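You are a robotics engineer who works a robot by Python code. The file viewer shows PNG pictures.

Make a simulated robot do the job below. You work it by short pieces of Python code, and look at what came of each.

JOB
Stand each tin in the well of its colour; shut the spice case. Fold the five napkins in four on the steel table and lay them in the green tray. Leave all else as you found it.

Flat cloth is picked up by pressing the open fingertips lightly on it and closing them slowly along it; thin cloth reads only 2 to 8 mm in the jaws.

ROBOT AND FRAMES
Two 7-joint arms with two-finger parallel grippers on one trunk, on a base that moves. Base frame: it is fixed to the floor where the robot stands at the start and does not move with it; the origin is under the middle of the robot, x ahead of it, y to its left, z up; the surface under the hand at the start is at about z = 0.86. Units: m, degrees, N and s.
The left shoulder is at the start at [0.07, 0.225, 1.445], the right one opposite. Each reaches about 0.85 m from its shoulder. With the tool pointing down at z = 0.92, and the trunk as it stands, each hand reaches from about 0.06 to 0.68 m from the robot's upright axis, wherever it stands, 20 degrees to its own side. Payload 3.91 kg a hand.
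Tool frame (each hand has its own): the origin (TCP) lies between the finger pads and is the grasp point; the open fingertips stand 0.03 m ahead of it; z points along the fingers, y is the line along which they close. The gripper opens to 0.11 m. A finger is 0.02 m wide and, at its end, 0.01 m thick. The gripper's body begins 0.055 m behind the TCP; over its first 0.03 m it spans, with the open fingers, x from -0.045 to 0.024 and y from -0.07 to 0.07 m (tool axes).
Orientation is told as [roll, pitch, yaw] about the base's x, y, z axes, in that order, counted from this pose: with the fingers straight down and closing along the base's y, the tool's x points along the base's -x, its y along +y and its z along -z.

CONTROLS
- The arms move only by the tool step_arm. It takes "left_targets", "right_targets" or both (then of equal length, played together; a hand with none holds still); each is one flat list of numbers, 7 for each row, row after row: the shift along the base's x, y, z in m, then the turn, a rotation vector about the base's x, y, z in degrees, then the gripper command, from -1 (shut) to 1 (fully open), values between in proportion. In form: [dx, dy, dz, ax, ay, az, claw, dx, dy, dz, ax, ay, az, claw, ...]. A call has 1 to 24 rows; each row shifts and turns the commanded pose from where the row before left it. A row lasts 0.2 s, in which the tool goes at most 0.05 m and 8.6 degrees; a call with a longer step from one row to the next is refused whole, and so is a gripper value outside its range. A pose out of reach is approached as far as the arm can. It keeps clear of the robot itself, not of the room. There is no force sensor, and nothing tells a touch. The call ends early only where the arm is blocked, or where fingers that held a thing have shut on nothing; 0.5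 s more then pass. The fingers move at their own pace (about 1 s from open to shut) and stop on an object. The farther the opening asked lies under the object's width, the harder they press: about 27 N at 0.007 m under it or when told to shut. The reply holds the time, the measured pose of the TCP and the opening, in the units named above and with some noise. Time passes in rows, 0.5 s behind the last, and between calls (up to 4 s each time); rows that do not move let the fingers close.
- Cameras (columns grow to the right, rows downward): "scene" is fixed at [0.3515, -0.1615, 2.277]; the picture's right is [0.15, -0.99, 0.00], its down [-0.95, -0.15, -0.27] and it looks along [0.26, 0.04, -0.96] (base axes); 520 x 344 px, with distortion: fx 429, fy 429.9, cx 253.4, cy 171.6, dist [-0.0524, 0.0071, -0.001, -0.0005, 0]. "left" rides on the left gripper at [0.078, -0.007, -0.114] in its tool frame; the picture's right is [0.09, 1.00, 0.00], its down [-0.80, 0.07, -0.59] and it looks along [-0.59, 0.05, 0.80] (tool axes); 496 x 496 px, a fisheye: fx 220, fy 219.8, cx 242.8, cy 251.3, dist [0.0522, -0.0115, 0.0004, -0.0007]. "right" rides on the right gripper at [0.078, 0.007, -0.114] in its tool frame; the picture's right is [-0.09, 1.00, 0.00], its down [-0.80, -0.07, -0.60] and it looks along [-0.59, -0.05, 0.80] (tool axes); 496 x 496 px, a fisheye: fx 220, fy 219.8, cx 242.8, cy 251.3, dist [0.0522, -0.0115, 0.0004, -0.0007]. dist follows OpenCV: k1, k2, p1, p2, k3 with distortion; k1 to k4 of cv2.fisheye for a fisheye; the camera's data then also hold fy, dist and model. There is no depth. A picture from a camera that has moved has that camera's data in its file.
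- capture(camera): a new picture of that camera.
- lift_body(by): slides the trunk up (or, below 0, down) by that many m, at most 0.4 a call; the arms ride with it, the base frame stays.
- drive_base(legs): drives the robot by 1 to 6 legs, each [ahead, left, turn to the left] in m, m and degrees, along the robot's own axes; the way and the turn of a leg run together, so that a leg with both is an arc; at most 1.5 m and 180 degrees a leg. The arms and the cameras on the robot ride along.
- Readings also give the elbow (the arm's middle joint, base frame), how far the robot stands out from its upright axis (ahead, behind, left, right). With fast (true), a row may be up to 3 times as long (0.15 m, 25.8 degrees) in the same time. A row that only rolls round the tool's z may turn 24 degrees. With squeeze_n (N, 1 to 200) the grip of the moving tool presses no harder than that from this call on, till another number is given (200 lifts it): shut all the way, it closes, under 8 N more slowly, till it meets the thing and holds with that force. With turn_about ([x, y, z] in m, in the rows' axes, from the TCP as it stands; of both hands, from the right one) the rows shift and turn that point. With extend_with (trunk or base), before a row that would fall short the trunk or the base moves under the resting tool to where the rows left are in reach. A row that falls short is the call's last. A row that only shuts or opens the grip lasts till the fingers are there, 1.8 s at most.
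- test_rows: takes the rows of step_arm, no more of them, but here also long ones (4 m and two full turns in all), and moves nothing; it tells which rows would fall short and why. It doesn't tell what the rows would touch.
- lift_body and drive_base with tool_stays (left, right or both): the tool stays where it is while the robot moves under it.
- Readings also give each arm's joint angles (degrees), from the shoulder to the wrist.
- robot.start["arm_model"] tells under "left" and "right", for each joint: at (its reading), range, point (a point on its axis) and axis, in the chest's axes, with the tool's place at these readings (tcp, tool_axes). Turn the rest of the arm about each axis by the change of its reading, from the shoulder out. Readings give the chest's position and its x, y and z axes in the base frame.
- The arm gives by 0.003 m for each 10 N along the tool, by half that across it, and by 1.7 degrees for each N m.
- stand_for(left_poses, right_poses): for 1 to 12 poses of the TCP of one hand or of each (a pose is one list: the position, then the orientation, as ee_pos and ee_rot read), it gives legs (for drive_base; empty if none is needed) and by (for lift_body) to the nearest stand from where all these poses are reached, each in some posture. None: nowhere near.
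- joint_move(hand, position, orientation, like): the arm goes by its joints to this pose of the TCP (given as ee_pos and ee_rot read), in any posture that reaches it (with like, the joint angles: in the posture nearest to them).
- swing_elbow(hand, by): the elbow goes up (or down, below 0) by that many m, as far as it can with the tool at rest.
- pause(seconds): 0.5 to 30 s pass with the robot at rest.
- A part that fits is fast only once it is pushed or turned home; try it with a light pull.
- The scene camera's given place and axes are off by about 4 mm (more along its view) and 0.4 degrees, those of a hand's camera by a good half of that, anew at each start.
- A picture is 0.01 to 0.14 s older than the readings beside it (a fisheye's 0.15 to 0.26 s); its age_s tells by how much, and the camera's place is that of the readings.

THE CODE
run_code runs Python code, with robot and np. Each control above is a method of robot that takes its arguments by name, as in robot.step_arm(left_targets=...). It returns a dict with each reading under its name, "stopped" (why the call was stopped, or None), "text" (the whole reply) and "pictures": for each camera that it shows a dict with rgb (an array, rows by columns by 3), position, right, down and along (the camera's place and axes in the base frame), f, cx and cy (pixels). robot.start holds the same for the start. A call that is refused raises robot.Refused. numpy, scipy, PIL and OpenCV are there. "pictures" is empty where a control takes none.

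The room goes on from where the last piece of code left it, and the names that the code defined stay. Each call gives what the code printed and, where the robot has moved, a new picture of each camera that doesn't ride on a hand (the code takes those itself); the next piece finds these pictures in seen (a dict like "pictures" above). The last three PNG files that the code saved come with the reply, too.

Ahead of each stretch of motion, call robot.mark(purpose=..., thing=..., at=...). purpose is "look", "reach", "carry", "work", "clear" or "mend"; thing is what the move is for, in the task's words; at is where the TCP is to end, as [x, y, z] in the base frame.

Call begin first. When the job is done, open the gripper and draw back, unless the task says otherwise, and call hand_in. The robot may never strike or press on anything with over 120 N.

Request:
begin()

```text
The code runs in /workdir/runs/start0.
clock: 0.0
left_ee_pos: [0.4635, 0.2249, 1.1056]
left_ee_rot: [0.0, 0.1, 0.0]
left_opening: 0.11
left_joint angles: [98.3, 47.0, -115.0, 103.5, -70.3, 1.1, 145.5]
left_elbow: [0.287, 0.432, 1.468]
right_ee_pos: [0.5356, -0.1696, 1.0187]
right_ee_rot: [0.0, 0.1, -0.1]
right_opening: 0.11
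right_joint angles: [17.9, -4.7, 1.4, 82.3, -26.6, -101.0, 26.4]
right_elbow: [0.181, -0.201, 1.166]
trunk travel left (down, up): [-0.94, 0.0]
robot x, y, heading: [-0.0006, -0.0016, 0.2]
stands out: [0.58, 0.26, 0.51, 0.28]
chest position: [0.006, 0.0011, 1.4448]
chest axes: [[1.0, 0.0, -0.0042], [0.0, 1.0, -0.0008], [0.0042, 0.0008, 1.0]]
at 0 s; pictures: scene
```

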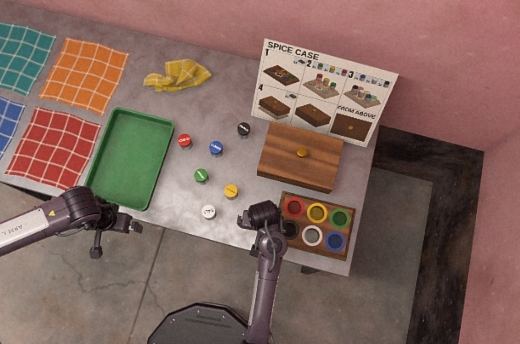

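```python
import numpy as np, cv2, json
from PIL import Image
print(robot.start.keys())
for k,v in robot.start.items():
    if k not in('pictures','text'): print(k, v)
print([m for m in dir(robot) if not m.startswith('_')])
p=robot.start['pictures']['scene']
print({k:v for k,v in p.items() if k!='rgb'})
def save(img,name,s=1,box=None):
    if box is not None: img=img[box[1]:box[3],box[0]:box[2]]
    im=Image.fromarray(np.ascontiguousarray(img))
    if s!=1: im=im.resize((int(im.width*s),int(im.height*s)),Image.LANCZOS)
    im.save(name)
save(p['rgb'],'s.png',3)
L=robot.capture(camera='left'); R=robot.capture(camera='right')
print(L['text'])
save(L['pictures']['left']['rgb'],'l.png',2);save(R['pictures']['right']['rgb'],'r.png',2)
print({k:v for k,v in R['pictures']['right'].items() if k!='rgb'})
```

```text
dict_keys(['stopped', 'text', 'clock', 'left_ee_pos', 'left_ee_rot', 'left_opening', 'left_joint angles', 'left_elbow', 'right_ee_pos', 'right_ee_rot', 'right_opening', 'right_joint angles', 'right_elbow', 'trunk travel left (down, up)', 'robot x, y, heading', 'stands out', 'chest position', 'chest axes', 'pictures', 'arm_model'])
stopped None
clock 0.0
left_ee_pos [0.4635, 0.2249, 1.1056]
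left_ee_rot [0.0, 0.1, 0.0]
left_opening 0.11
left_joint angles [98.3, 47.0, -115.0, 103.5, -70.3, 1.1, 145.5]
left_elbow [0.287, 0.432, 1.468]
right_ee_pos [0.5356, -0.1696, 1.0187]
right_ee_rot [0.0, 0.1, -0.1]
right_opening 0.11
right_joint angles [17.9, -4.7, 1.4, 82.3, -26.6, -101.0, 26.4]
right_elbow [0.181, -0.201, 1.166]
trunk travel left (down, up) [-0.94, 0.0]
robot x, y, heading [-0.0006, -0.0016, 0.2]
stands out [0.58, 0.26, 0.51, 0.28]
chest position [0.006, 0.0011, 1.4448]
chest axes [[1.0, 0.0, -0.0042], [0.0, 1.0, -0.0008], [0.0042, 0.0008, 1.0]]
arm_model {'left': {'at': [98.33, 46.98, -114.99, 103.5, -70.27, 1.08, 145.51], 'range': [[-66.0, 170.0], [-23.0, 147.0], [-147.0, 147.0], [2.0, 144.0], [-84.0, 84.0], [-115.0, 115.0], [-172.0, 172.0]], 'point': [[0.064, 0.1539, 0.0006], [0.064, 0.2239, 0.0006], [0.1247, 0.2897, 0.0098], [0.2808, 0.4308, 0.0249], [0.4514, 0.2222, -0.0699], [0.453, 0.2231, -0.1449], [0.4534, 0.2231, -0.1999]], 'axis': [[0.0, -1.0, -0.0008], [-0.149, -0.0008, 0.9888], [-0.6747, -0.731, -0.1022], [-0.1704, 0.289, -0.9421], [-0.8237, -0.5665, -0.0248], [-0.5666, 0.824, -0.0032], [-0.0067, -0.0007, 1.0]], 'slides': [False, False, False, False, False, False, False], 'tcp': [0.4543, 0.2232, -0.3349], 'tool_axes': [[-1.0, -0.0003, -0.0067], [-0.0003, 1.0, 0.0007], [0.0067, 0.0007, -1.0]]}, 'right': {'at': [17.85, -4.7, 1.41, 82.25, -26.63, -101.01, 26.36], 'range': [[-66.0, 170.0], [-23.0, 147.0], [-147.0, 147.0], [2.0, 144.0], [-84.0, 84.0], [-115.0, 115.0], [-172.0, 172.0]], 'point': [[0.064, -0.1561, 0.0003], [0.064, -0.2261, 0.0003], [0.0918, -0.2187, -0.085], [0.1758, -0.2018, -0.2777], [0.4598, -0.2039, -0.2466], [0.5257, -0.1713, -0.2318], [0.5261, -0.1713, -0.2868]], 'axis': [[0.0, -1.0, -0.0008], [-0.9506, 0.0002, -0.3105], [0.3095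, 0.0828, -0.9473], [0.002, -0.9963, -0.0864], [0.1785, 0.0853, -0.9802], [0.4428, -0.8966, 0.0026], [0.0073, 0.0008, -1.0]], 'slides': [False, False, False, False, False, False, False], 'tcp': [0.5271, -0.1712, -0.4218], 'tool_axes': [[-1.0, 0.0013, -0.0073], [0.0013, 1.0, 0.0008], [0.0073, 0.0008, -1.0]]}}
['Refused', 'start']
{'position': array([ 0.3515, -0.1615,  2.277 ]), 'right': array([ 0.1536, -0.9881,  0.    ]), 'down': array([-0.9525, -0.1481, -0.2661]), 'along': array([ 0.263 ,  0.0409, -0.9639]), 'f': 429.0, 'cx': 253.4, 'cy': 171.6, 'fy': 429.9, 'dist': array([-0.0524,  0.0071, -0.001 , -0.0005,  0.    ]), 'model': 'radial', 'age_s': 0.086}
taken
{'position': array([ 0.4585, -0.1629,  1.1327]), 'right': array([ 8.92e-02,  9.96e-01, -9.00e-04]), 'down': array([ 0.8015, -0.0712,  0.5937]), 'along': array([ 0.5913, -0.0537, -0.8047]), 'f': 220.0, 'cx': 242.8, 'cy': 251.3, 'fy': 219.8, 'dist': array([ 0.0522, -0.0115,  0.0004, -0.0007]), 'model': 'fisheye', 'age_s': 0.199}
at 0 s; pictures: s.png, l.png, r.png
```

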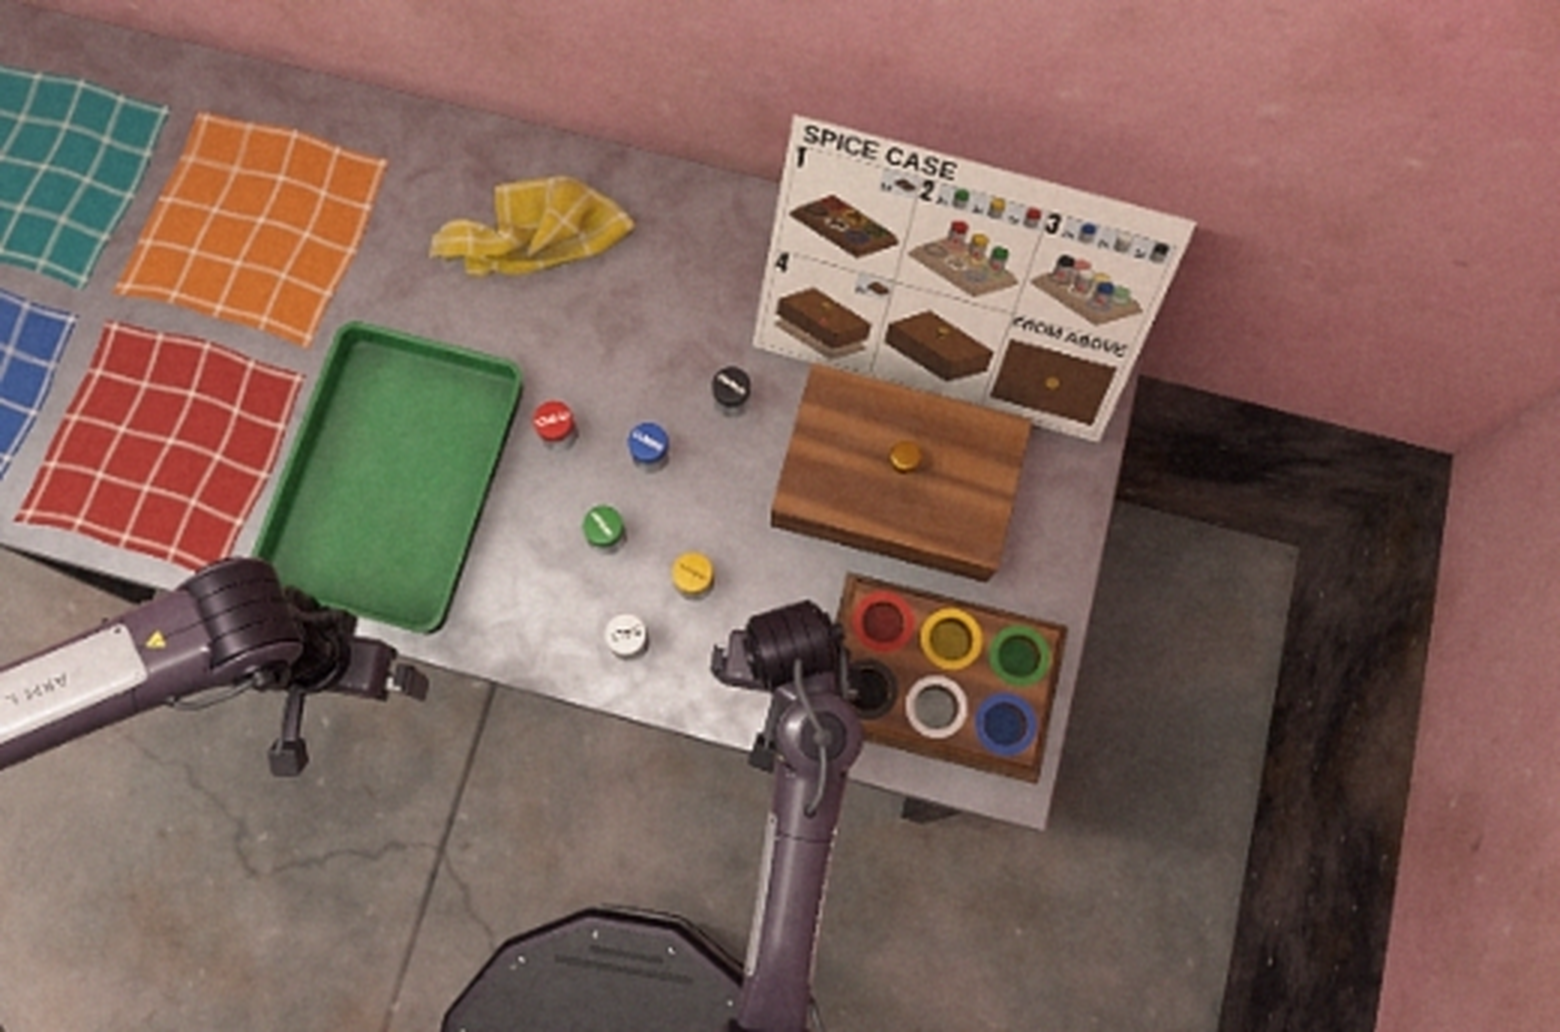

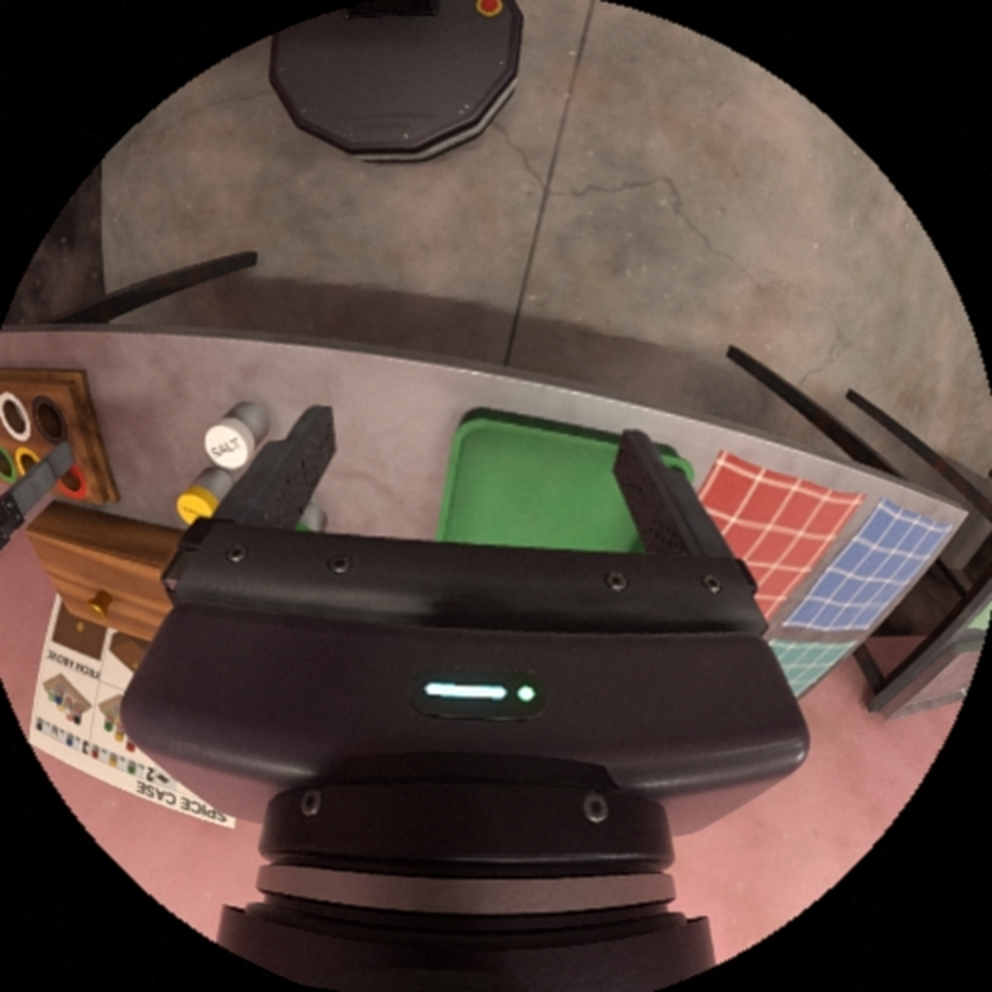

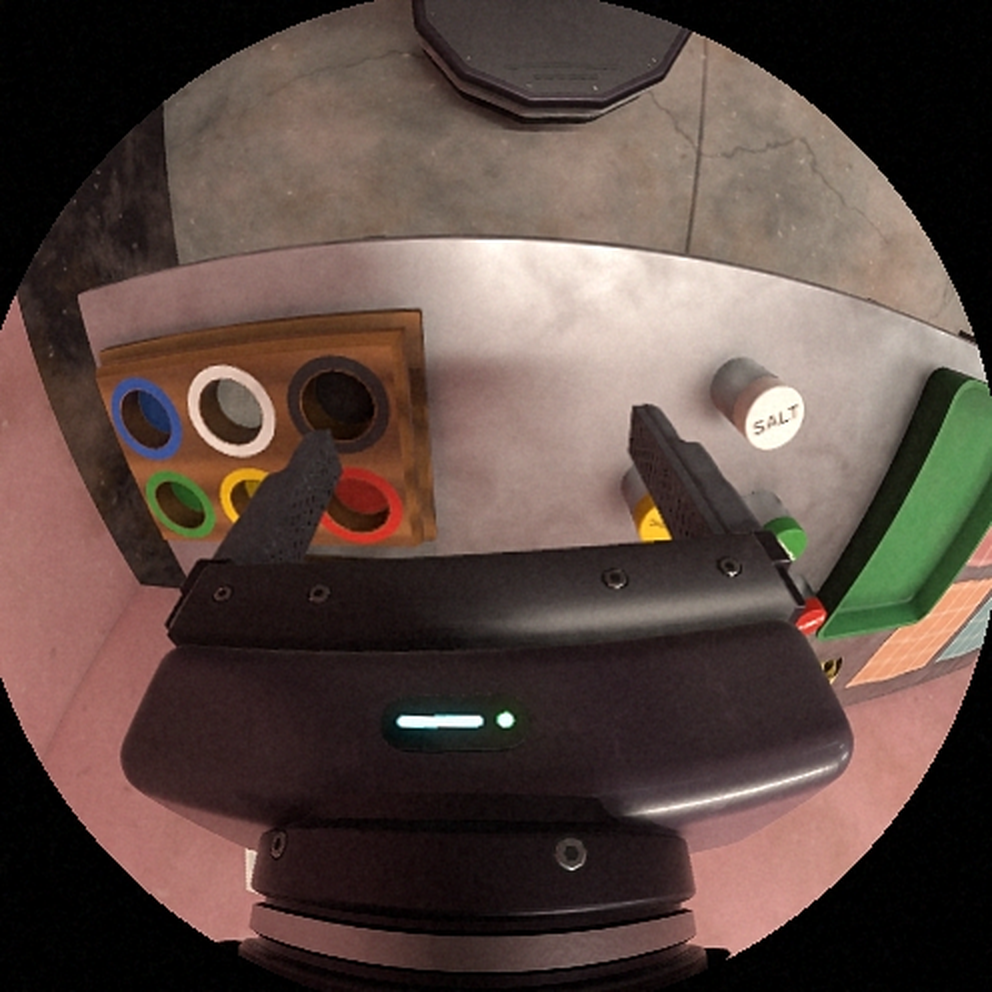

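```python
from scipy.spatial.transform import Rotation as Rot
from scipy.optimize import least_squares
def Kd(p):
    return np.array([[p['f'],0,p['cx']],[0,p['fy'],p['cy']],[0,0,1.]]), np.array(p['dist'],float)
def Rc(p):
    M=np.array([p['right'],p['down'],p['along']],float).T
    U,_,Vt=np.linalg.svd(M); return U@Vt
def rays(p,uv):
    uv=np.array(uv,float).reshape(-1,1,2); K,d=Kd(p)
    if p['model']=='fisheye':
        x=(uv[:,0,0]-p['cx'])/p['f']; y=(uv[:,0,1]-p['cy'])/p['fy']; td=np.hypot(x,y); t=td.copy()
        for _ in range(15):
            t=t-(t*(1+d[0]*t**2+d[1]*t**4+d[2]*t**6+d[3]*t**8)-td)/(1+3*d[0]*t**2+5*d[1]*t**4+7*d[2]*t**6+9*d[3]*t**8)
        s=np.sin(t)/np.maximum(td,1e-9); v=np.c_[x*s,y*s,np.cos(t)]
    else:
        n=cv2.undistortPoints(uv,K,d).reshape(-1,2); v=np.c_[n,np.ones(len(n))]; v/=np.linalg.norm(v,axis=1)[:,None]
    return v@Rc(p).T
def hit(p,uv,z):
    r=rays(p,uv); o=np.array(p['position']); t=(z-o[2])/r[:,2]; P=o+r*t[:,None]
    return P[0] if np.ndim(uv)==1 else P
def proj(p,P):
    one=np.ndim(P)==1
    P=np.array(P,float).reshape(-1,3); c=(P-np.array(p['position']))@Rc(p); K,d=Kd(p)
    if p['model']=='fisheye':
        r=np.hypot(c[:,0],c[:,1]); t=np.arctan2(r,c[:,2]); td=t*(1+d[0]*t**2+d[1]*t**4+d[2]*t**6+d[3]*t**8)
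        s=td/np.maximum(r,1e-9); uv=np.c_[p['cx']+p['f']*c[:,0]*s,p['cy']+p['fy']*c[:,1]*s]
    else:
        x=c[:,0]/c[:,2];y=c[:,1]/c[:,2];r2=x*x+y*y;k=1+d[0]*r2+d[1]*r2**2+d[4]*r2**3
        xd=x*k+2*d[2]*x*y+d[3]*(r2+2*x*x); yd=y*k+d[2]*(r2+2*y*y)+2*d[3]*x*y
        uv=np.c_[p['cx']+p['f']*xd,p['cy']+p['fy']*yd]
    return uv[0] if one else uv
def tri(obs):
    A=np.zeros((3,3));b=np.zeros(3)
    for p,uv in obs:
        r=rays(p,uv)[0];M=np.eye(3)-np.outer(r,r);A+=M;b+=M@np.array(p['position'])
    X=np.linalg.solve(A,b)
    return X,[np.round(proj(p,X)-np.array(uv),1) for p,uv in obs]
def cap(c,n=1):
    ps=[robot.capture(camera=c)['pictures'][c] for _ in range(n)]
    p=dict(ps[-1]); p['rgb']=np.mean([q['rgb'].astype(float) for q in ps],0).round().astype(np.uint8); return p
def ortho(p,z,xr,yr,res=0.001,grid=0.05,name=None,marks=()):
    # picture: up = +x, left = +y
    xs=np.arange(xr[1],xr[0],-res); ys=np.arange(yr[1],yr[0],-res)
    X,Y=np.meshgrid(xs,ys,indexing='ij'); uv=proj(p,np.c_[X.ravel(),Y.ravel(),np.full(X.size,z)]).astype(np.float32)
    im=cv2.remap(p['rgb'],uv[:,0].reshape(X.shape),uv[:,1].reshape(X.shape),cv2.INTER_CUBIC)
    raw=im.copy()
    if grid:
        ov=im.copy()
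        for x in np.arange(np.ceil(xr[0]/grid)*grid,xr[1],grid):
            r=int(round((xr[1]-x)/res)); cv2.line(ov,(0,r),(im.shape[1],r),(0,255,255),1); cv2.putText(im,'%.2f'%x,(2,r-2),0,0.4,(255,255,0),1);cv2.putText(ov,'%.2f'%x,(2,r-2),0,0.4,(255,255,0),1)
        for y in np.arange(np.ceil(yr[0]/grid)*grid,yr[1],grid):
            c=int(round((yr[1]-y)/res)); cv2.line(ov,(c,0),(c,im.shape[0]),(0,255,255),1); cv2.putText(im,'%.2f'%y,(c+2,12),0,0.4,(255,255,0),1);cv2.putText(ov,'%.2f'%y,(c+2,12),0,0.4,(255,255,0),1)
        im=cv2.addWeighted(ov,0.3,im,0.7,0)
    for m in marks:
        cv2.drawMarker(im,(int(round((yr[1]-m[1])/res)),int(round((xr[1]-m[0])/res))),(255,0,255),cv2.MARKER_CROSS,12,1)
    if name: Image.fromarray(im).save(name)
    return raw
S0=cap('scene',8); L0=cap('left',4); R0=cap('right',4)
save(S0['rgb'],'card.png',8,(245,30,405,200))
ortho(S0,0.86,(0.3,1.25),(-0.6,0.95),0.001,name='o.png')
save(L0['rgb'],'l.png',6,(0,160,180,430))
```

```text
at 0 s; pictures: card.png, o.png, l.png
```

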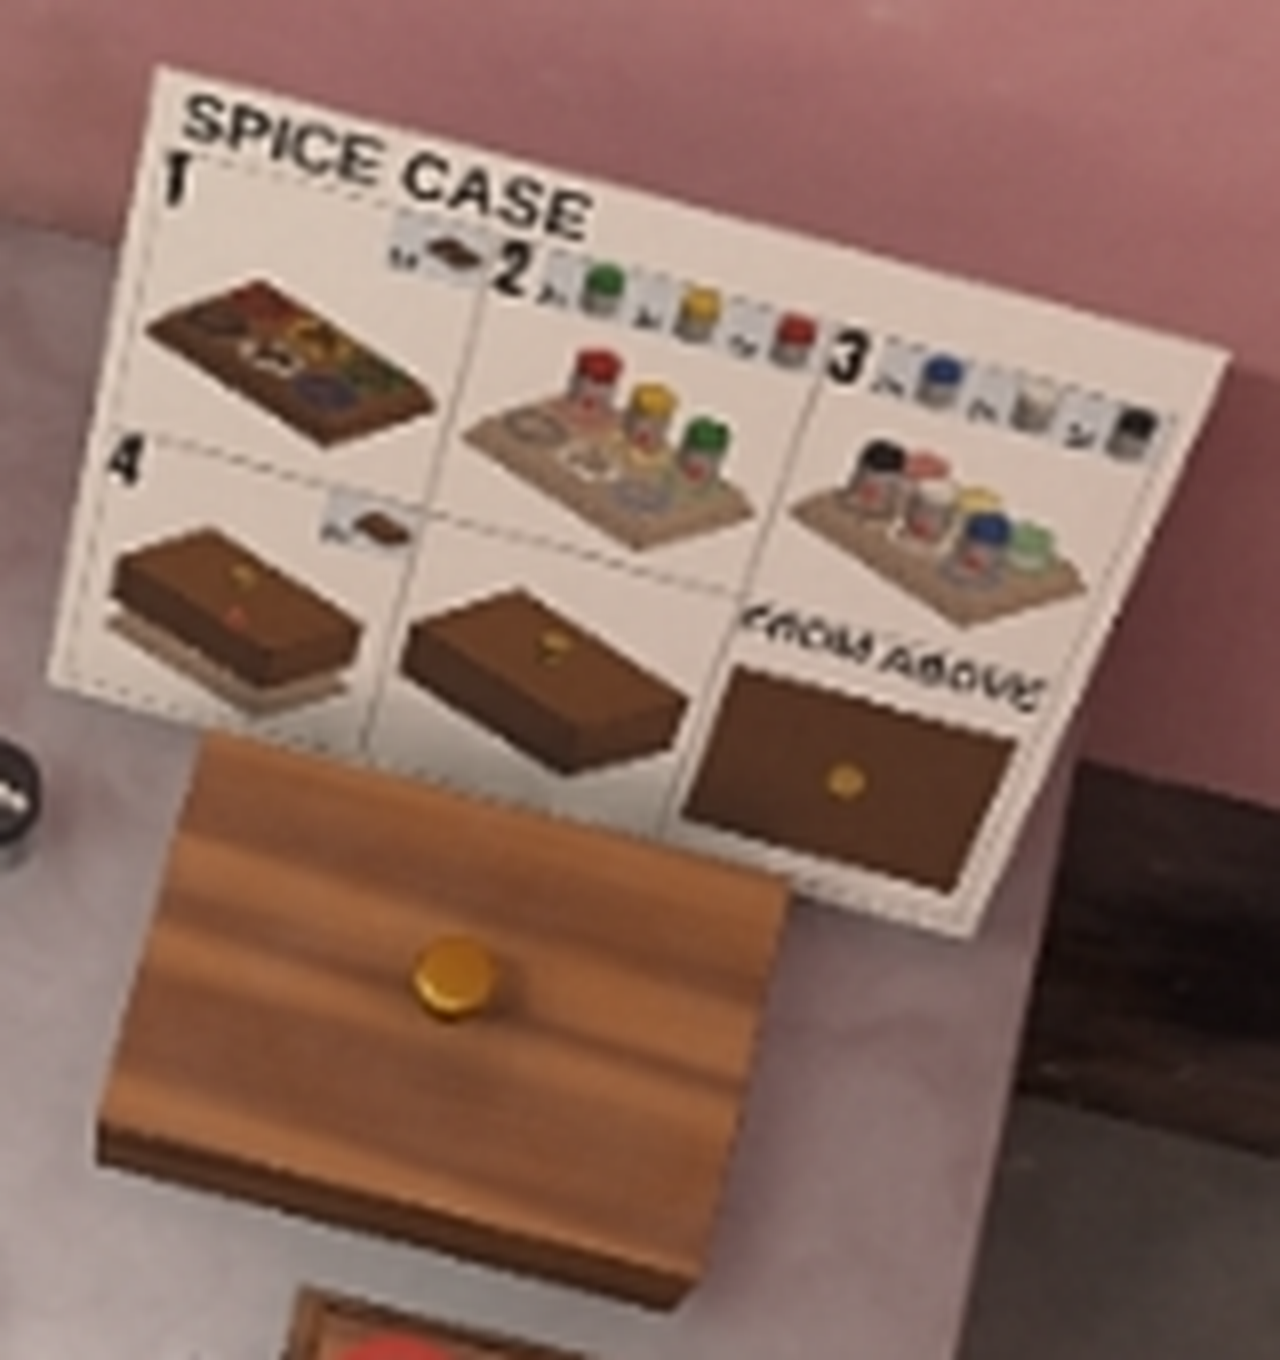

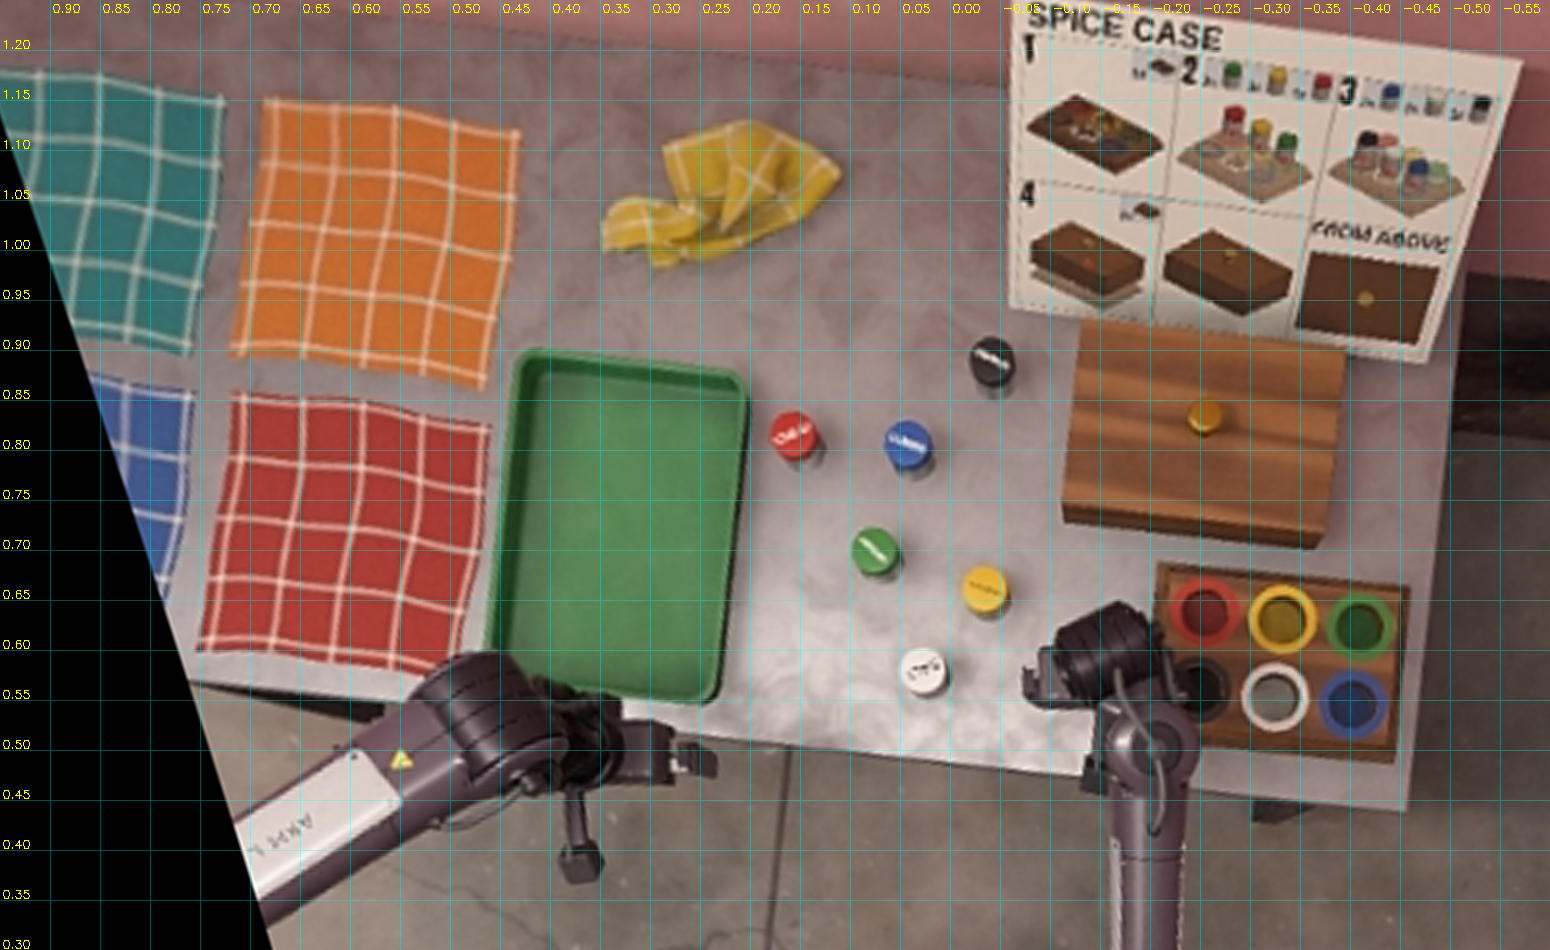

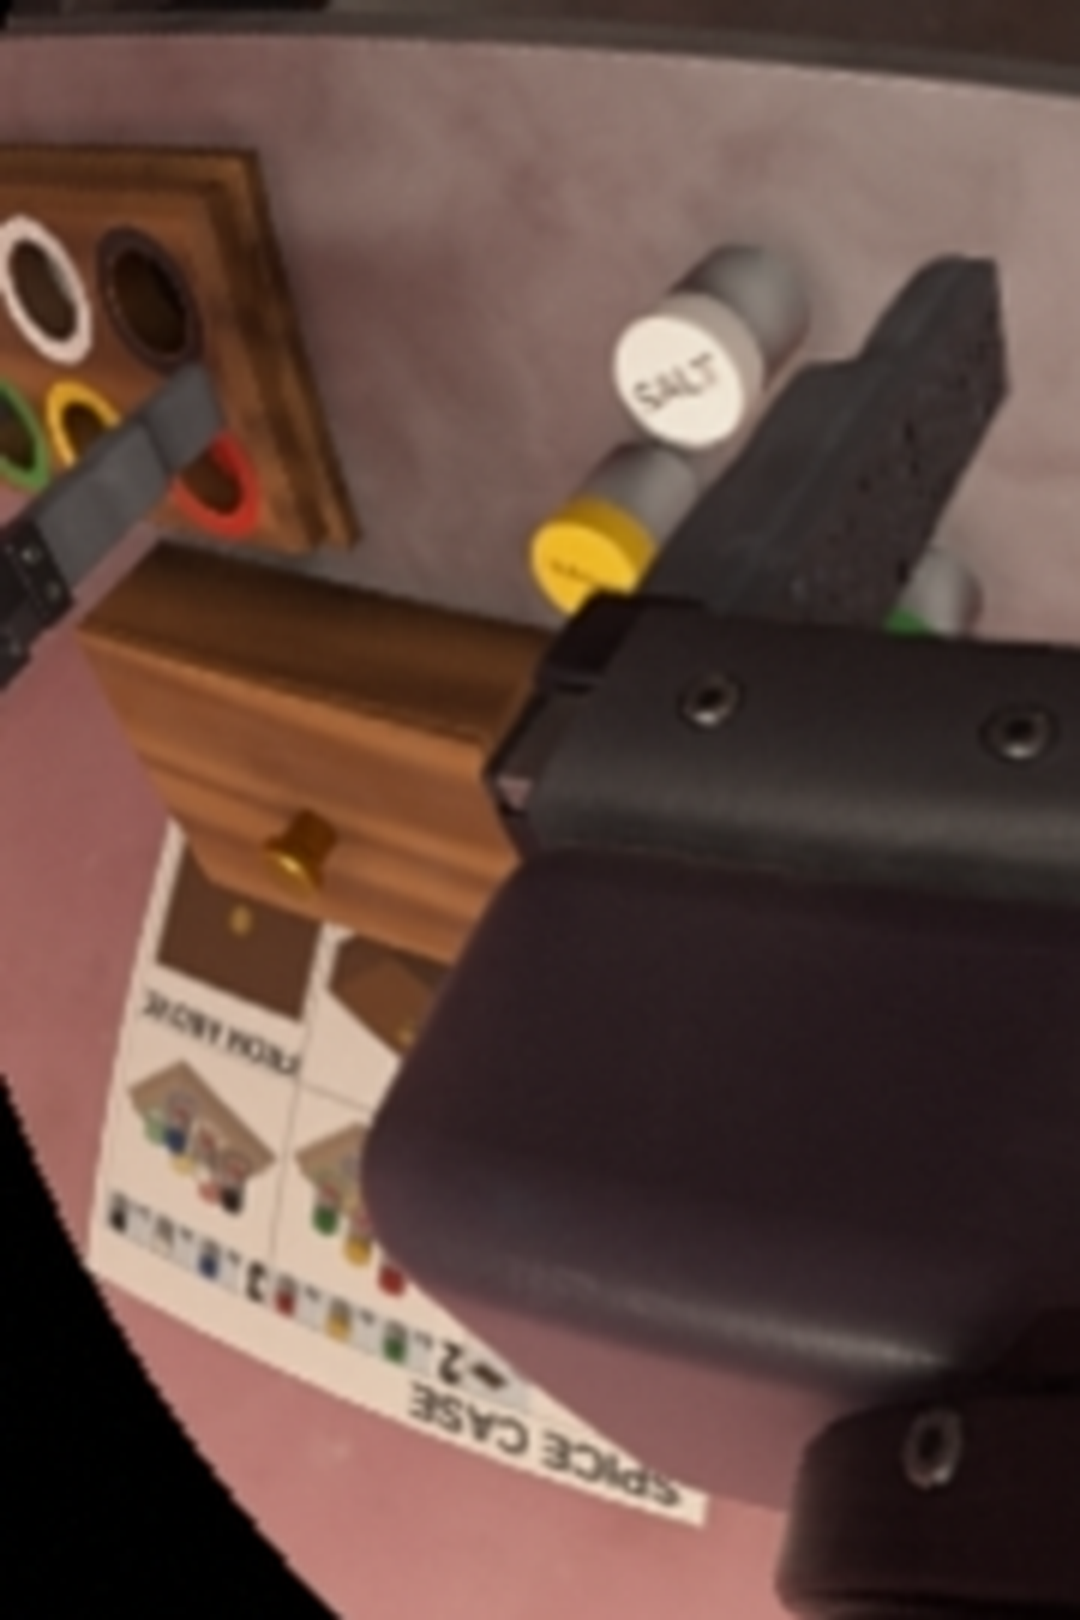

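```python
def zoom(p,box,s,name,pts=None,step=10):
    img=p['rgb'][box[1]:box[3],box[0]:box[2]]
    im=cv2.resize(img,None,fx=s,fy=s,interpolation=cv2.INTER_CUBIC)
    for u in range((box[0]//step+1)*step,box[2],step):
        c=int((u-box[0]+.5)*s); cv2.line(im,(c,0),(c,6),(0,255,255),1); 
        if u%(2*step)==0: cv2.putText(im,str(u),(c-12,18),0,0.4,(0,255,255),1)
    for v in range((box[1]//step+1)*step,box[3],step):
        c=int((v-box[1]+.5)*s); cv2.line(im,(0,c),(6,c),(0,255,255),1); 
        if v%(2*step)==0: cv2.putText(im,str(v),(8,c+4),0,0.4,(0,255,255),1)
    if pts is not None:
        for q in np.array(pts).reshape(-1,2):
            cv2.circle(im,(int((q[0]-box[0]+.5)*s),int((q[1]-box[1]+.5)*s)),1,(0,255,255),-1)
    if name: Image.fromarray(im).save(name)
    return im
zoom(R0,(30,110,230,290),7,'a.png');zoom(R0,(300,130,496,340),6,'b.png');zoom(S0,(160,110,370,285),7,'c.png')
```

```text
at 0 s; pictures: a.png, b.png, c.png
```

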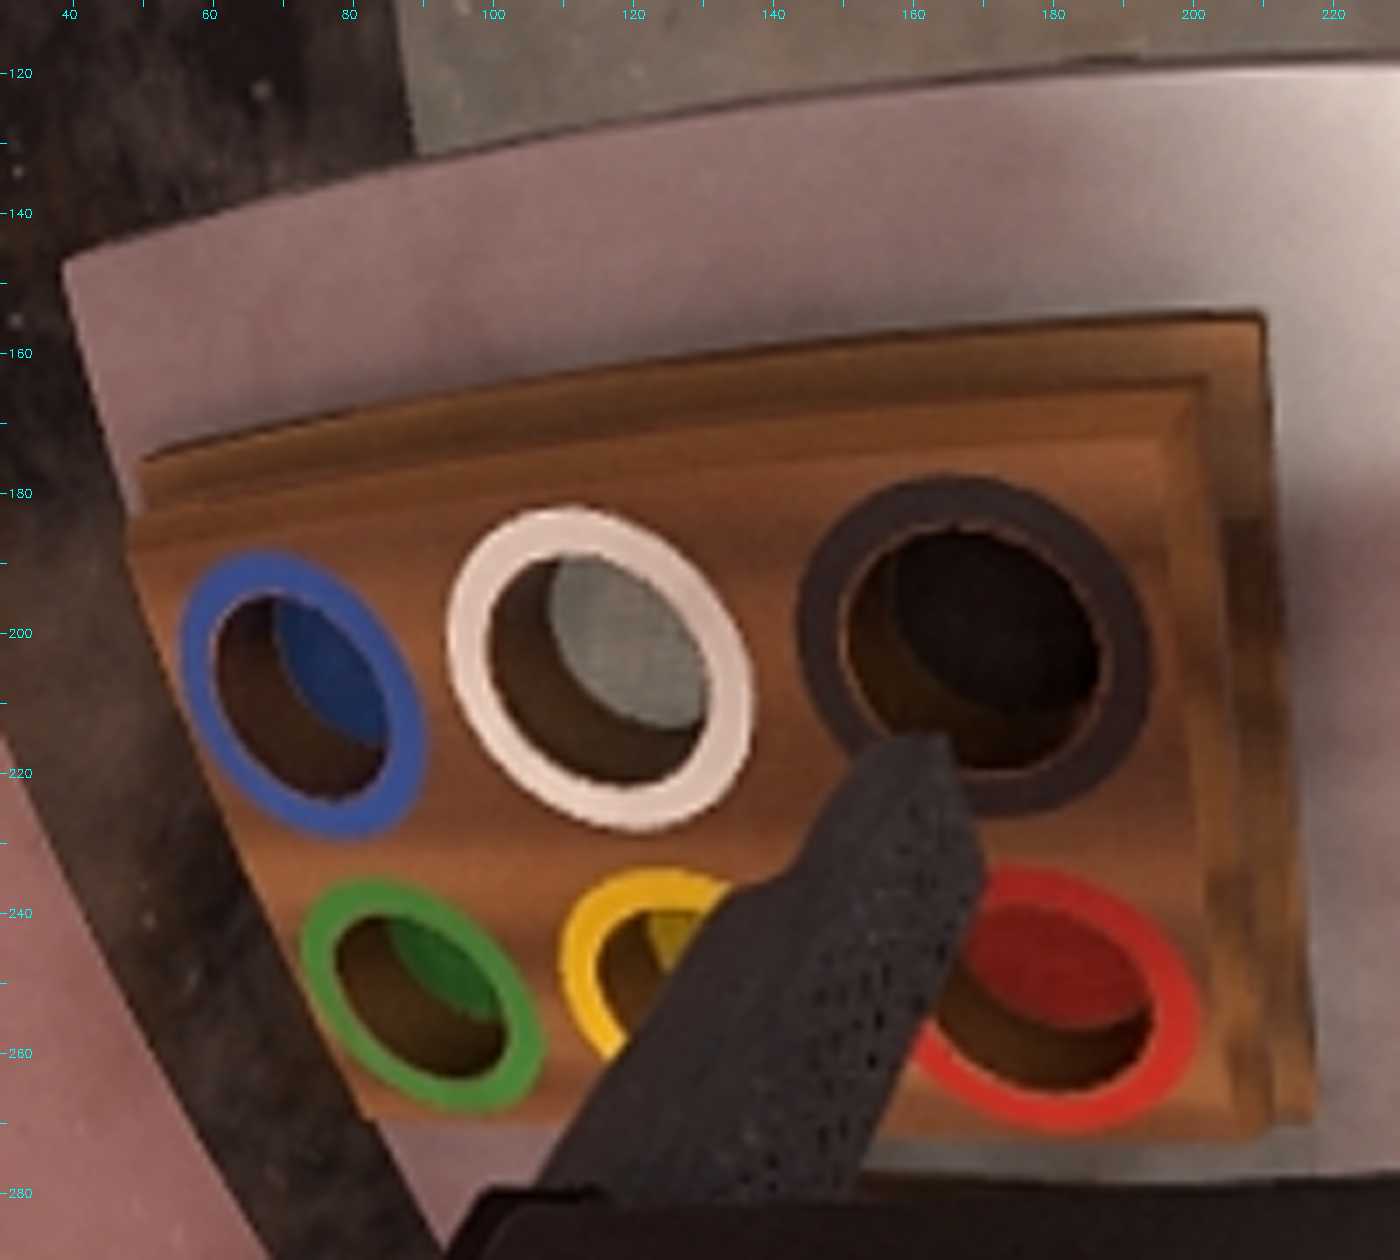

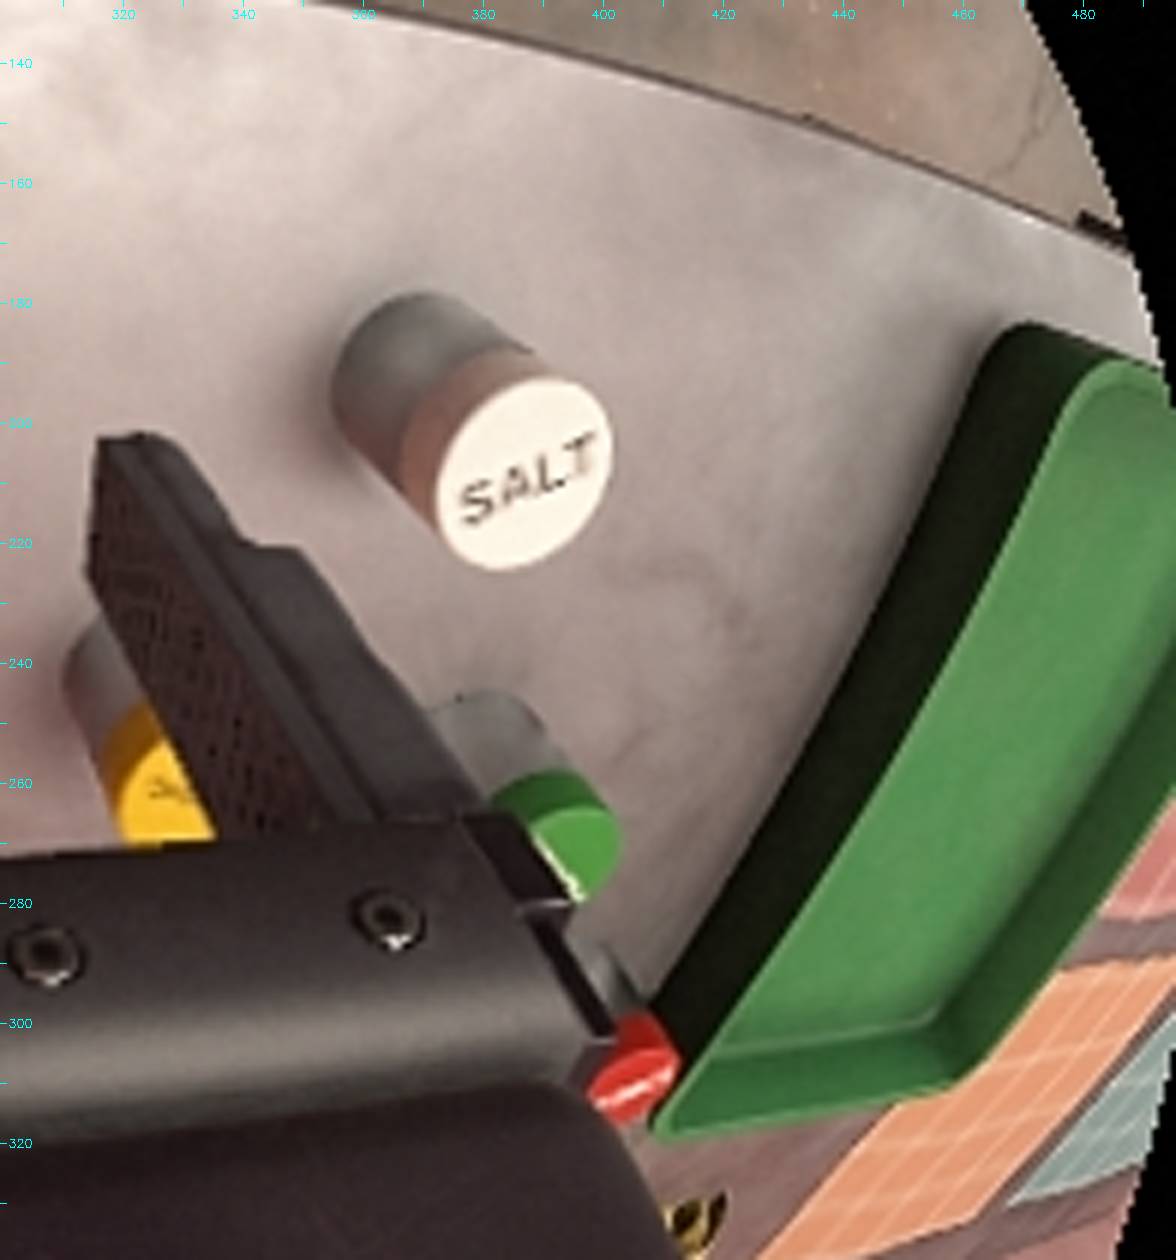

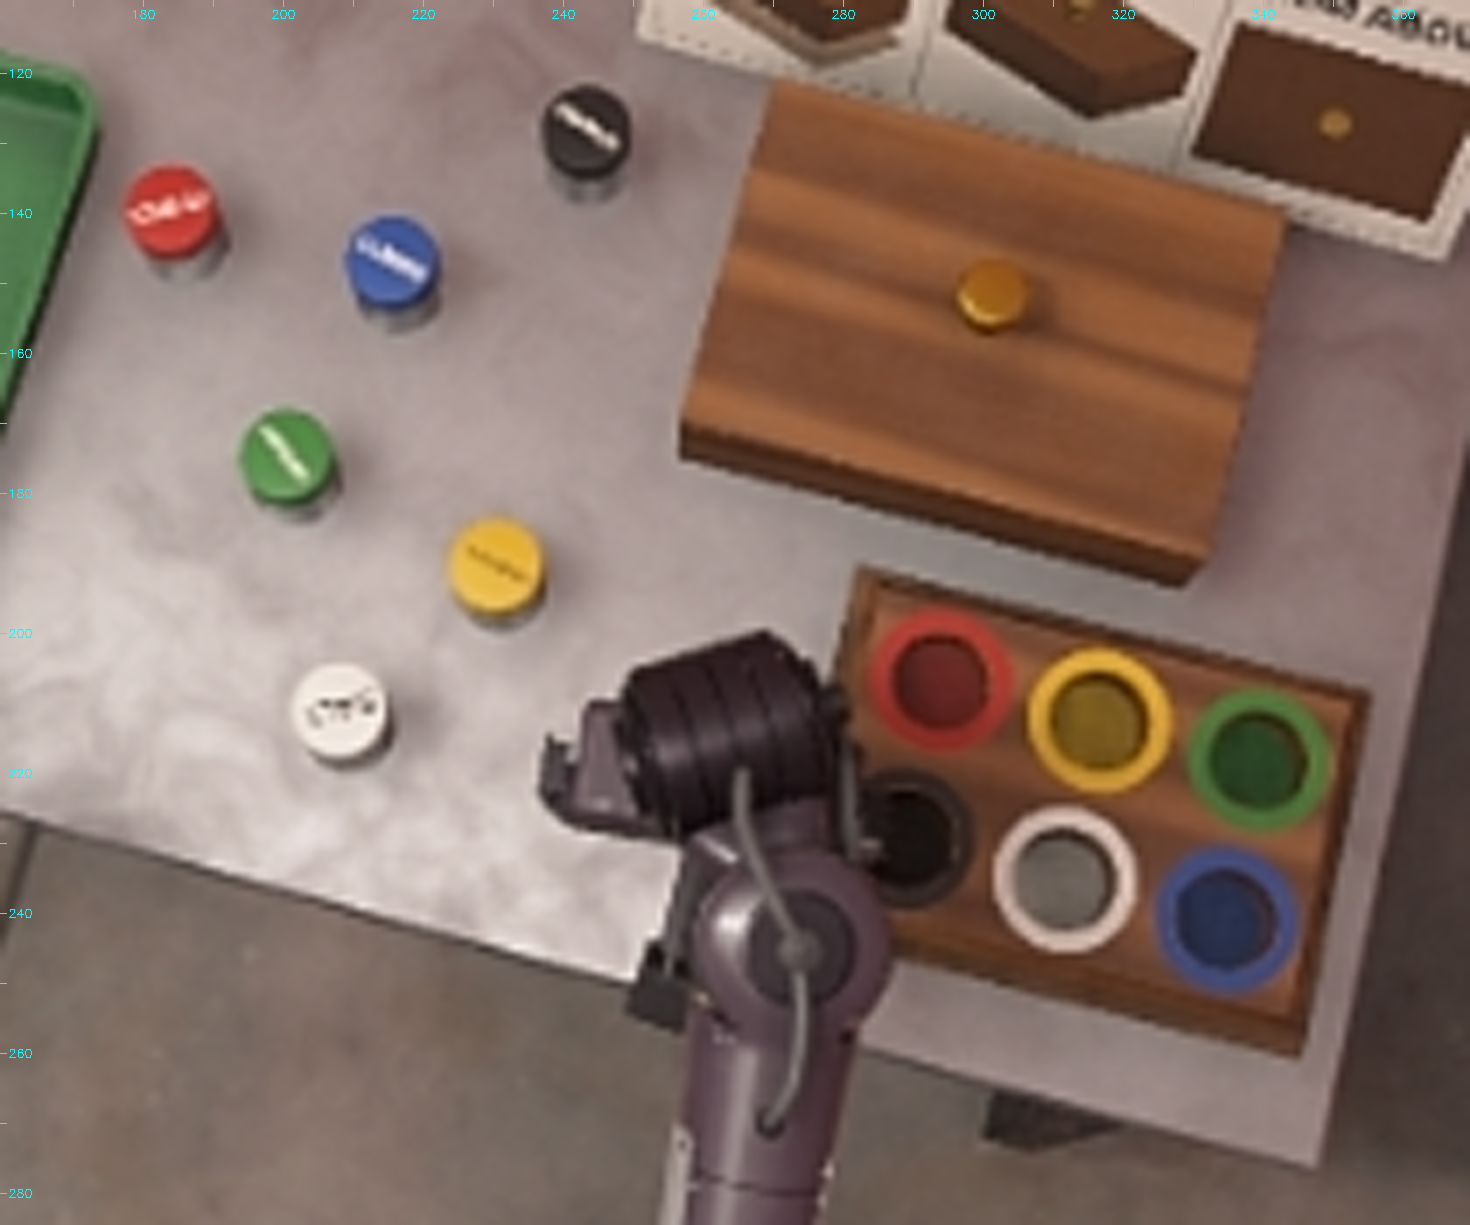

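```python
from scipy.ndimage import map_coordinates, gaussian_filter, gaussian_filter1d
def edgepts(p,c,r,w=0.004,n=60,angs=None,minmag=4):
    img=p['rgb'].astype(float); out=[]
    angs=np.linspace(0,2*np.pi,n,endpoint=False) if angs is None else np.radians(angs)
    rr=np.linspace(r-w,r+w,41)
    for a in angs:
        P=np.c_[c[0]+rr*np.cos(a),c[1]+rr*np.sin(a),np.full(41,c[2])]; uv=proj(p,P)
        pr=np.stack([map_coordinates(img[...,k],[uv[:,1],uv[:,0]],order=1,mode='nearest') for k in range(3)],1)
        px=np.linalg.norm(uv[-1]-uv[0])/40
        g=np.linalg.norm(gaussian_filter1d(pr,max(1,0.6/px),axis=0,order=1,mode='nearest'),axis=1)/px
        i=np.argmax(g)
        if 1<i<39 and g[i]>minmag:
            d=0.5*(g[i-1]-g[i+1])/(g[i-1]-2*g[i]+g[i+1]); out.append(uv[i]+d*(uv[i+1]-uv[i-1])/2)
    return np.array(out)
def cfit(p,c,r,w=0.004,fixr=False,it=3,**k):
    c=np.array(c,float)
    for i in range(it):
        e=edgepts(p,c,r,w,**k); P=hit(p,e,c[2])[:,:2]
        f=lambda q: np.linalg.norm(P-q[:2],axis=1)-(r if fixr else q[2])
        s=least_squares(f,[c[0],c[1],r],loss='cauchy',f_scale=0.0004); c[:2]=s.x[:2]; r=r if fixr else s.x[2]
        w=max(w*0.7,0.0025)
    good=np.abs(s.fun)<0.0008
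    return c,r,e[good],len(e[good]),np.std(s.fun[good])
# rough centres
sc={'white':(208.2,211),'yellow':(230.4,190.3),'green':(200.5,174.5),'blue':(215.5,146.5),'red':(184,139.3),'black':(243.3,128)}
X,res=tri([(R0,(386.8,208.2)),(L0,(113,223.3)),(S0,sc['white'])]);print('salt top',X,res)
X,res=tri([(R0,(386.8,208.2)),(L0,(113,223.3))]);print('salt top',X,res)
X,res=tri([(R0,(115.3,205)),(L0,(6.7,208))]);print('white well',X,res)
X,res=tri([(R0,(168.6,202)),(L0,(24.6,209.3))]);print('black well',X,res)
X,res=tri([(R0,(115.3,205)),(S0,(311.7,235.2))]);print('white well',X,res)
X,res=tri([(R0,(38.8,147)),(S0,(348,276))]);print('table corner',X,res)
X,res=tri([(R0,(210,154.5)),(L0,(42,185))]);print('case corner',X,res)
X,res=tri([(S0,(301.3,151.3)),(L0,(48.2,304.5))]);print('knob',X,res)
X,res=tri([(S0,(332,188.3)),(L0,(12.5,264.5))]);print('lid top corner',X,res)
X,res=tri([(S0,(328.7,193.3)),(L0,(27,250.5))]);print('lid bottom corner',X,res)
for z in (0.91,0.92,0.93):
    for p,uv in ((R0,(386.8,208.2)),(L0,(113,223.3)),(S0,sc['white'])):
        c,r,e,n,sd=cfit(p,hit(p,uv,z),0.021); print(z,c.round(4),round(r,4),n,round(sd,5))
for z in (0.88,0.89):
    for p,uv in ((R0,(115.3,205)),(L0,(6.7,208)),(S0,(311.7,235.2))):
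        for r0 in (0.033,0.024):
            c,r,e,n,sd=cfit(p,hit(p,uv,z),r0); print(z,c.round(4),round(r,4),n,round(sd,5))
```

```text
salt top [0.57076674 0.01133984 0.91359379] [array([4.4, 0.7]), array([ 2.5, -0.1]), array([2.6, 0.6])]
salt top [0.5710387  0.00545438 0.9123708 ] [array([0.1, 0.5]), array([-0. , -0.4])]
white well [ 0.54947376 -0.34059772  0.88795457] [array([0.4, 1.3]), array([-0.2, -0.7])]
black well [ 0.5561328  -0.26429434  0.88689406] [array([0.2, 0.7]), array([-0.1, -0.4])]
white well [ 0.54140454 -0.31985511  0.9149692 ] [array([1.7, 2.7]), array([0.3, 1.2])]
table corner [ 0.43792803 -0.45356359  0.87613242] [array([0.1, 0.6]), array([-0.1,  0.3])]
case corner [ 0.51093471 -0.20784892  0.85868908] [array([0.4, 1.2]), array([-0.2, -0.7])]
knob [ 0.79772791 -0.25040332  0.96026143] [array([0.6, 1.2]), array([1. , 1.3])]
lid top corner [ 0.69910877 -0.36469971  0.93198109] [array([0.3, 1. ]), array([0.6, 1.1])]
lid bottom corner [ 0.69920787 -0.36465255  0.86625147] [array([0.1, 0.4]), array([0.2, 0.4])]
0.91 [0.5726 0.0081 0.91  ] 0.0221 60 0.00014
0.91 [0.5734 0.0024 0.91  ] 0.022 60 0.00019
0.91 [0.5721 0.0212 0.91  ] 0.0216 59 0.00026
0.92 [5.675e-01 4.000e-04 9.200e-01] 0.0211 60 0.00013
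0.92 [0.5674 0.0094 0.92  ] 0.0213 60 0.00019
0.92 [0.5705 0.0199 0.92  ] 0.0214 59 0.00026
0.93 [ 0.5624 -0.0073  0.93  ] 0.0202 60 0.00013
0.93 [0.5614 0.0163 0.93  ] 0.0206 60 0.00019
0.93 [0.5689 0.0185 0.93  ] 0.0213 59 0.00026
0.88 [ 0.5518 -0.3483  0.88  ] 0.035 60 0.00018
0.88 [ 0.5515 -0.348   0.88  ] 0.0256 60 0.00022
0.88 [ 0.5556 -0.3557  0.88  ] 0.0343 51 0.00026
0.88 [ 0.5557 -0.3551  0.88  ] 0.024 60 0.00018
0.88 [ 0.5503 -0.3225  0.88  ] 0.0334 60 0.00025
0.88 [ 0.5502 -0.3224  0.88  ] 0.0245 60 0.00027
0.89 [ 0.5481 -0.341   0.89  ] 0.0336 60 0.00017
0.89 [ 0.5478 -0.3407  0.89  ] 0.0246 60 0.00021
0.89 [ 0.5506 -0.3389  0.89  ] 0.0334 51 0.00025
0.89 [ 0.5507 -0.3384  0.89  ] 0.0234 60 0.00018
0.89 [ 0.5489 -0.3213  0.89  ] 0.0332 60 0.00025
0.89 [ 0.5487 -0.3212  0.89  ] 0.0244 60 0.00027
at 0 s; pictures: none, as the robot has not moved
```

```python
cal=[((0.5712,0.0055,0.9133),proj(S0,(0.5716,0.0208,0.9133))),((0.5492,-0.3412,0.8887),proj(S0,(0.5491,-0.3215,0.8887))),
     ((0.5561,-0.2643,0.8887),(288.5,229.3))]
def fixS(p,q):
    p=dict(p);R=Rot.from_rotvec(q[:3]).as_matrix()
    for k in('right','down','along'): p[k]=R@np.array(p[k])
    p['position']=np.array(p['position'])+q[3:6];return p
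def fitS(cal):
    f=lambda q: np.r_[np.concatenate([(proj(fixS(S0,q),P)-np.array(uv))/0.4 for P,uv in cal]),q[:3]/np.radians(0.4),q[3:]/np.array([.004,.004,.008])]
    s=least_squares(f,np.zeros(6));print(np.degrees(s.x[:3]).round(2),s.x[3:].round(4),(s.fun[:-6]*.4).round(1));return s.x
qS=fitS(cal); S=fixS(S0,qS)
tins={}
for k,uv in sc.items():
    c,r,e,n,sd=cfit(S,hit(S,uv,0.9133),0.0215);tins[k]=c;print(k,c.round(4),round(r,4),n)
wsc={'red':(294,206.5),'yellow':(316.5,212.3),'green':(339.3,218),'white':(311.7,235.2),'blue':(334.7,241),'black':(288.5,229.3)}
wells={}
for k,uv in wsc.items():
    c,r,e,n,sd=cfit(S,hit(S,uv,0.8887),0.024);wells[k]=c;print('well',k,c.round(4),round(r,4),n)
    c,r,e,n,sd=cfit(R0,c,0.0335,w=0.003);print('    R',c.round(4),round(r,4),n)
print('knob',tri([(S,(301.3,151.3)),(L0,(48.2,304.5))]))
print('lid top',tri([(S,(332,188.3)),(L0,(12.5,264.5))]));print('lid bot',tri([(S,(328.7,193.3)),(L0,(27,250.5))]))
print('table corner',tri([(R0,(38.8,147)),(S,(348,276))]))
print('feet',hit(L0,[(128,129),(365,176),(424,197),(438,355)],0).round(2),hit(S,(301,271),0).round(2))
print('table left corner',hit(L0,(483,256),0.86), 'base',hit(L0,[(200,76),(195,7),(136,30),(260,20)],0.25).round(2))
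print(robot.stand_for(right_poses=[[*tins[k][:2],0.93,0,0,-6] for k in tins]+[[*wells[k][:2],0.93,0,0,-6] for k in wells]))
zoom(L0,(330,150,496,400),6,'a.png')
ortho(L0,0.86,(0.3,1.3),(0,1.6),0.001,name='o.png');
```

```text
[-0.63  0.05 -0.01] [-0.0006 -0.0024  0.0101] [-0.4 -0.   0.2 -0.   0.3  0.1]
white [0.5712 0.0043 0.9133] 0.0217 59
yellow [ 0.6501 -0.0558  0.9133] 0.0213 59
green [0.6878 0.0514 0.9133] 0.0214 56
blue [0.7911 0.0197 0.9133] 0.0216 49
red [0.7993 0.1296 0.9133] 0.0215 50
black [ 0.8725 -0.0625  0.9133] 0.0217 46
well red [ 0.6324 -0.271   0.8887] 0.0232 59
    R [ 0.6332 -0.2717  0.8887] 0.0334 49
well yellow [ 0.6252 -0.3477  0.8887] 0.0242 60
    R [ 0.6262 -0.3485  0.8887] 0.0345 32
well green [ 0.6181 -0.4246  0.8887] 0.0237 60
    R [ 0.618  -0.4261  0.8887] 0.0334 59
well white [ 0.5489 -0.3406  0.8887] 0.0246 60
    R [ 0.5486 -0.342   0.8887] 0.0338 60
well blue [ 0.5421 -0.4171  0.8887] 0.0236 60
    R [ 0.5412 -0.4191  0.8887] 0.0336 60
well black [ 0.5561 -0.2644  0.8887] 0.0227 47
    R [ 0.5559 -0.2646  0.8887] 0.0335 53
knob (array([ 0.80638075, -0.26660111,  0.95158862]), [array([0., 0.]), array([0., 0.])])
lid top (array([ 0.70604863, -0.38434352,  0.92231121]), [array([0. , 0.1]), array([0. , 0.1])])
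lid bot (array([ 0.70658207, -0.38525775,  0.85394849]), [array([-0.1, -0.5]), array([-0.3, -0.6])])
table corner (array([ 0.43720397, -0.47899314,  0.85394119]), [array([0.2, 1.3]), array([-0.2,  0.6])])
feet [[ 0.5  -0.41  0.  ]
 [ 0.65  0.99  0.  ]
 [ 0.69  1.55  0.  ]
 [ 3.5   4.4   0.  ]] [ 0.48 -0.42  0.  ]
table left corner [0.59952562 1.03463551 0.86      ] base [[ 0.26  0.04  0.25]
 [-0.05 -0.01  0.25]
 [ 0.03 -0.25  0.25]
 [-0.    0.25  0.25]]
{'stopped': None, 'text': 'legs: [[0.375, 0.15, 0.0]]\nby: 0.0', 'legs': [[0.375, 0.15, 0.0]], 'by': 0.0, 'pictures': {}}
at 0 s; pictures: scene, a.png, o.png
```

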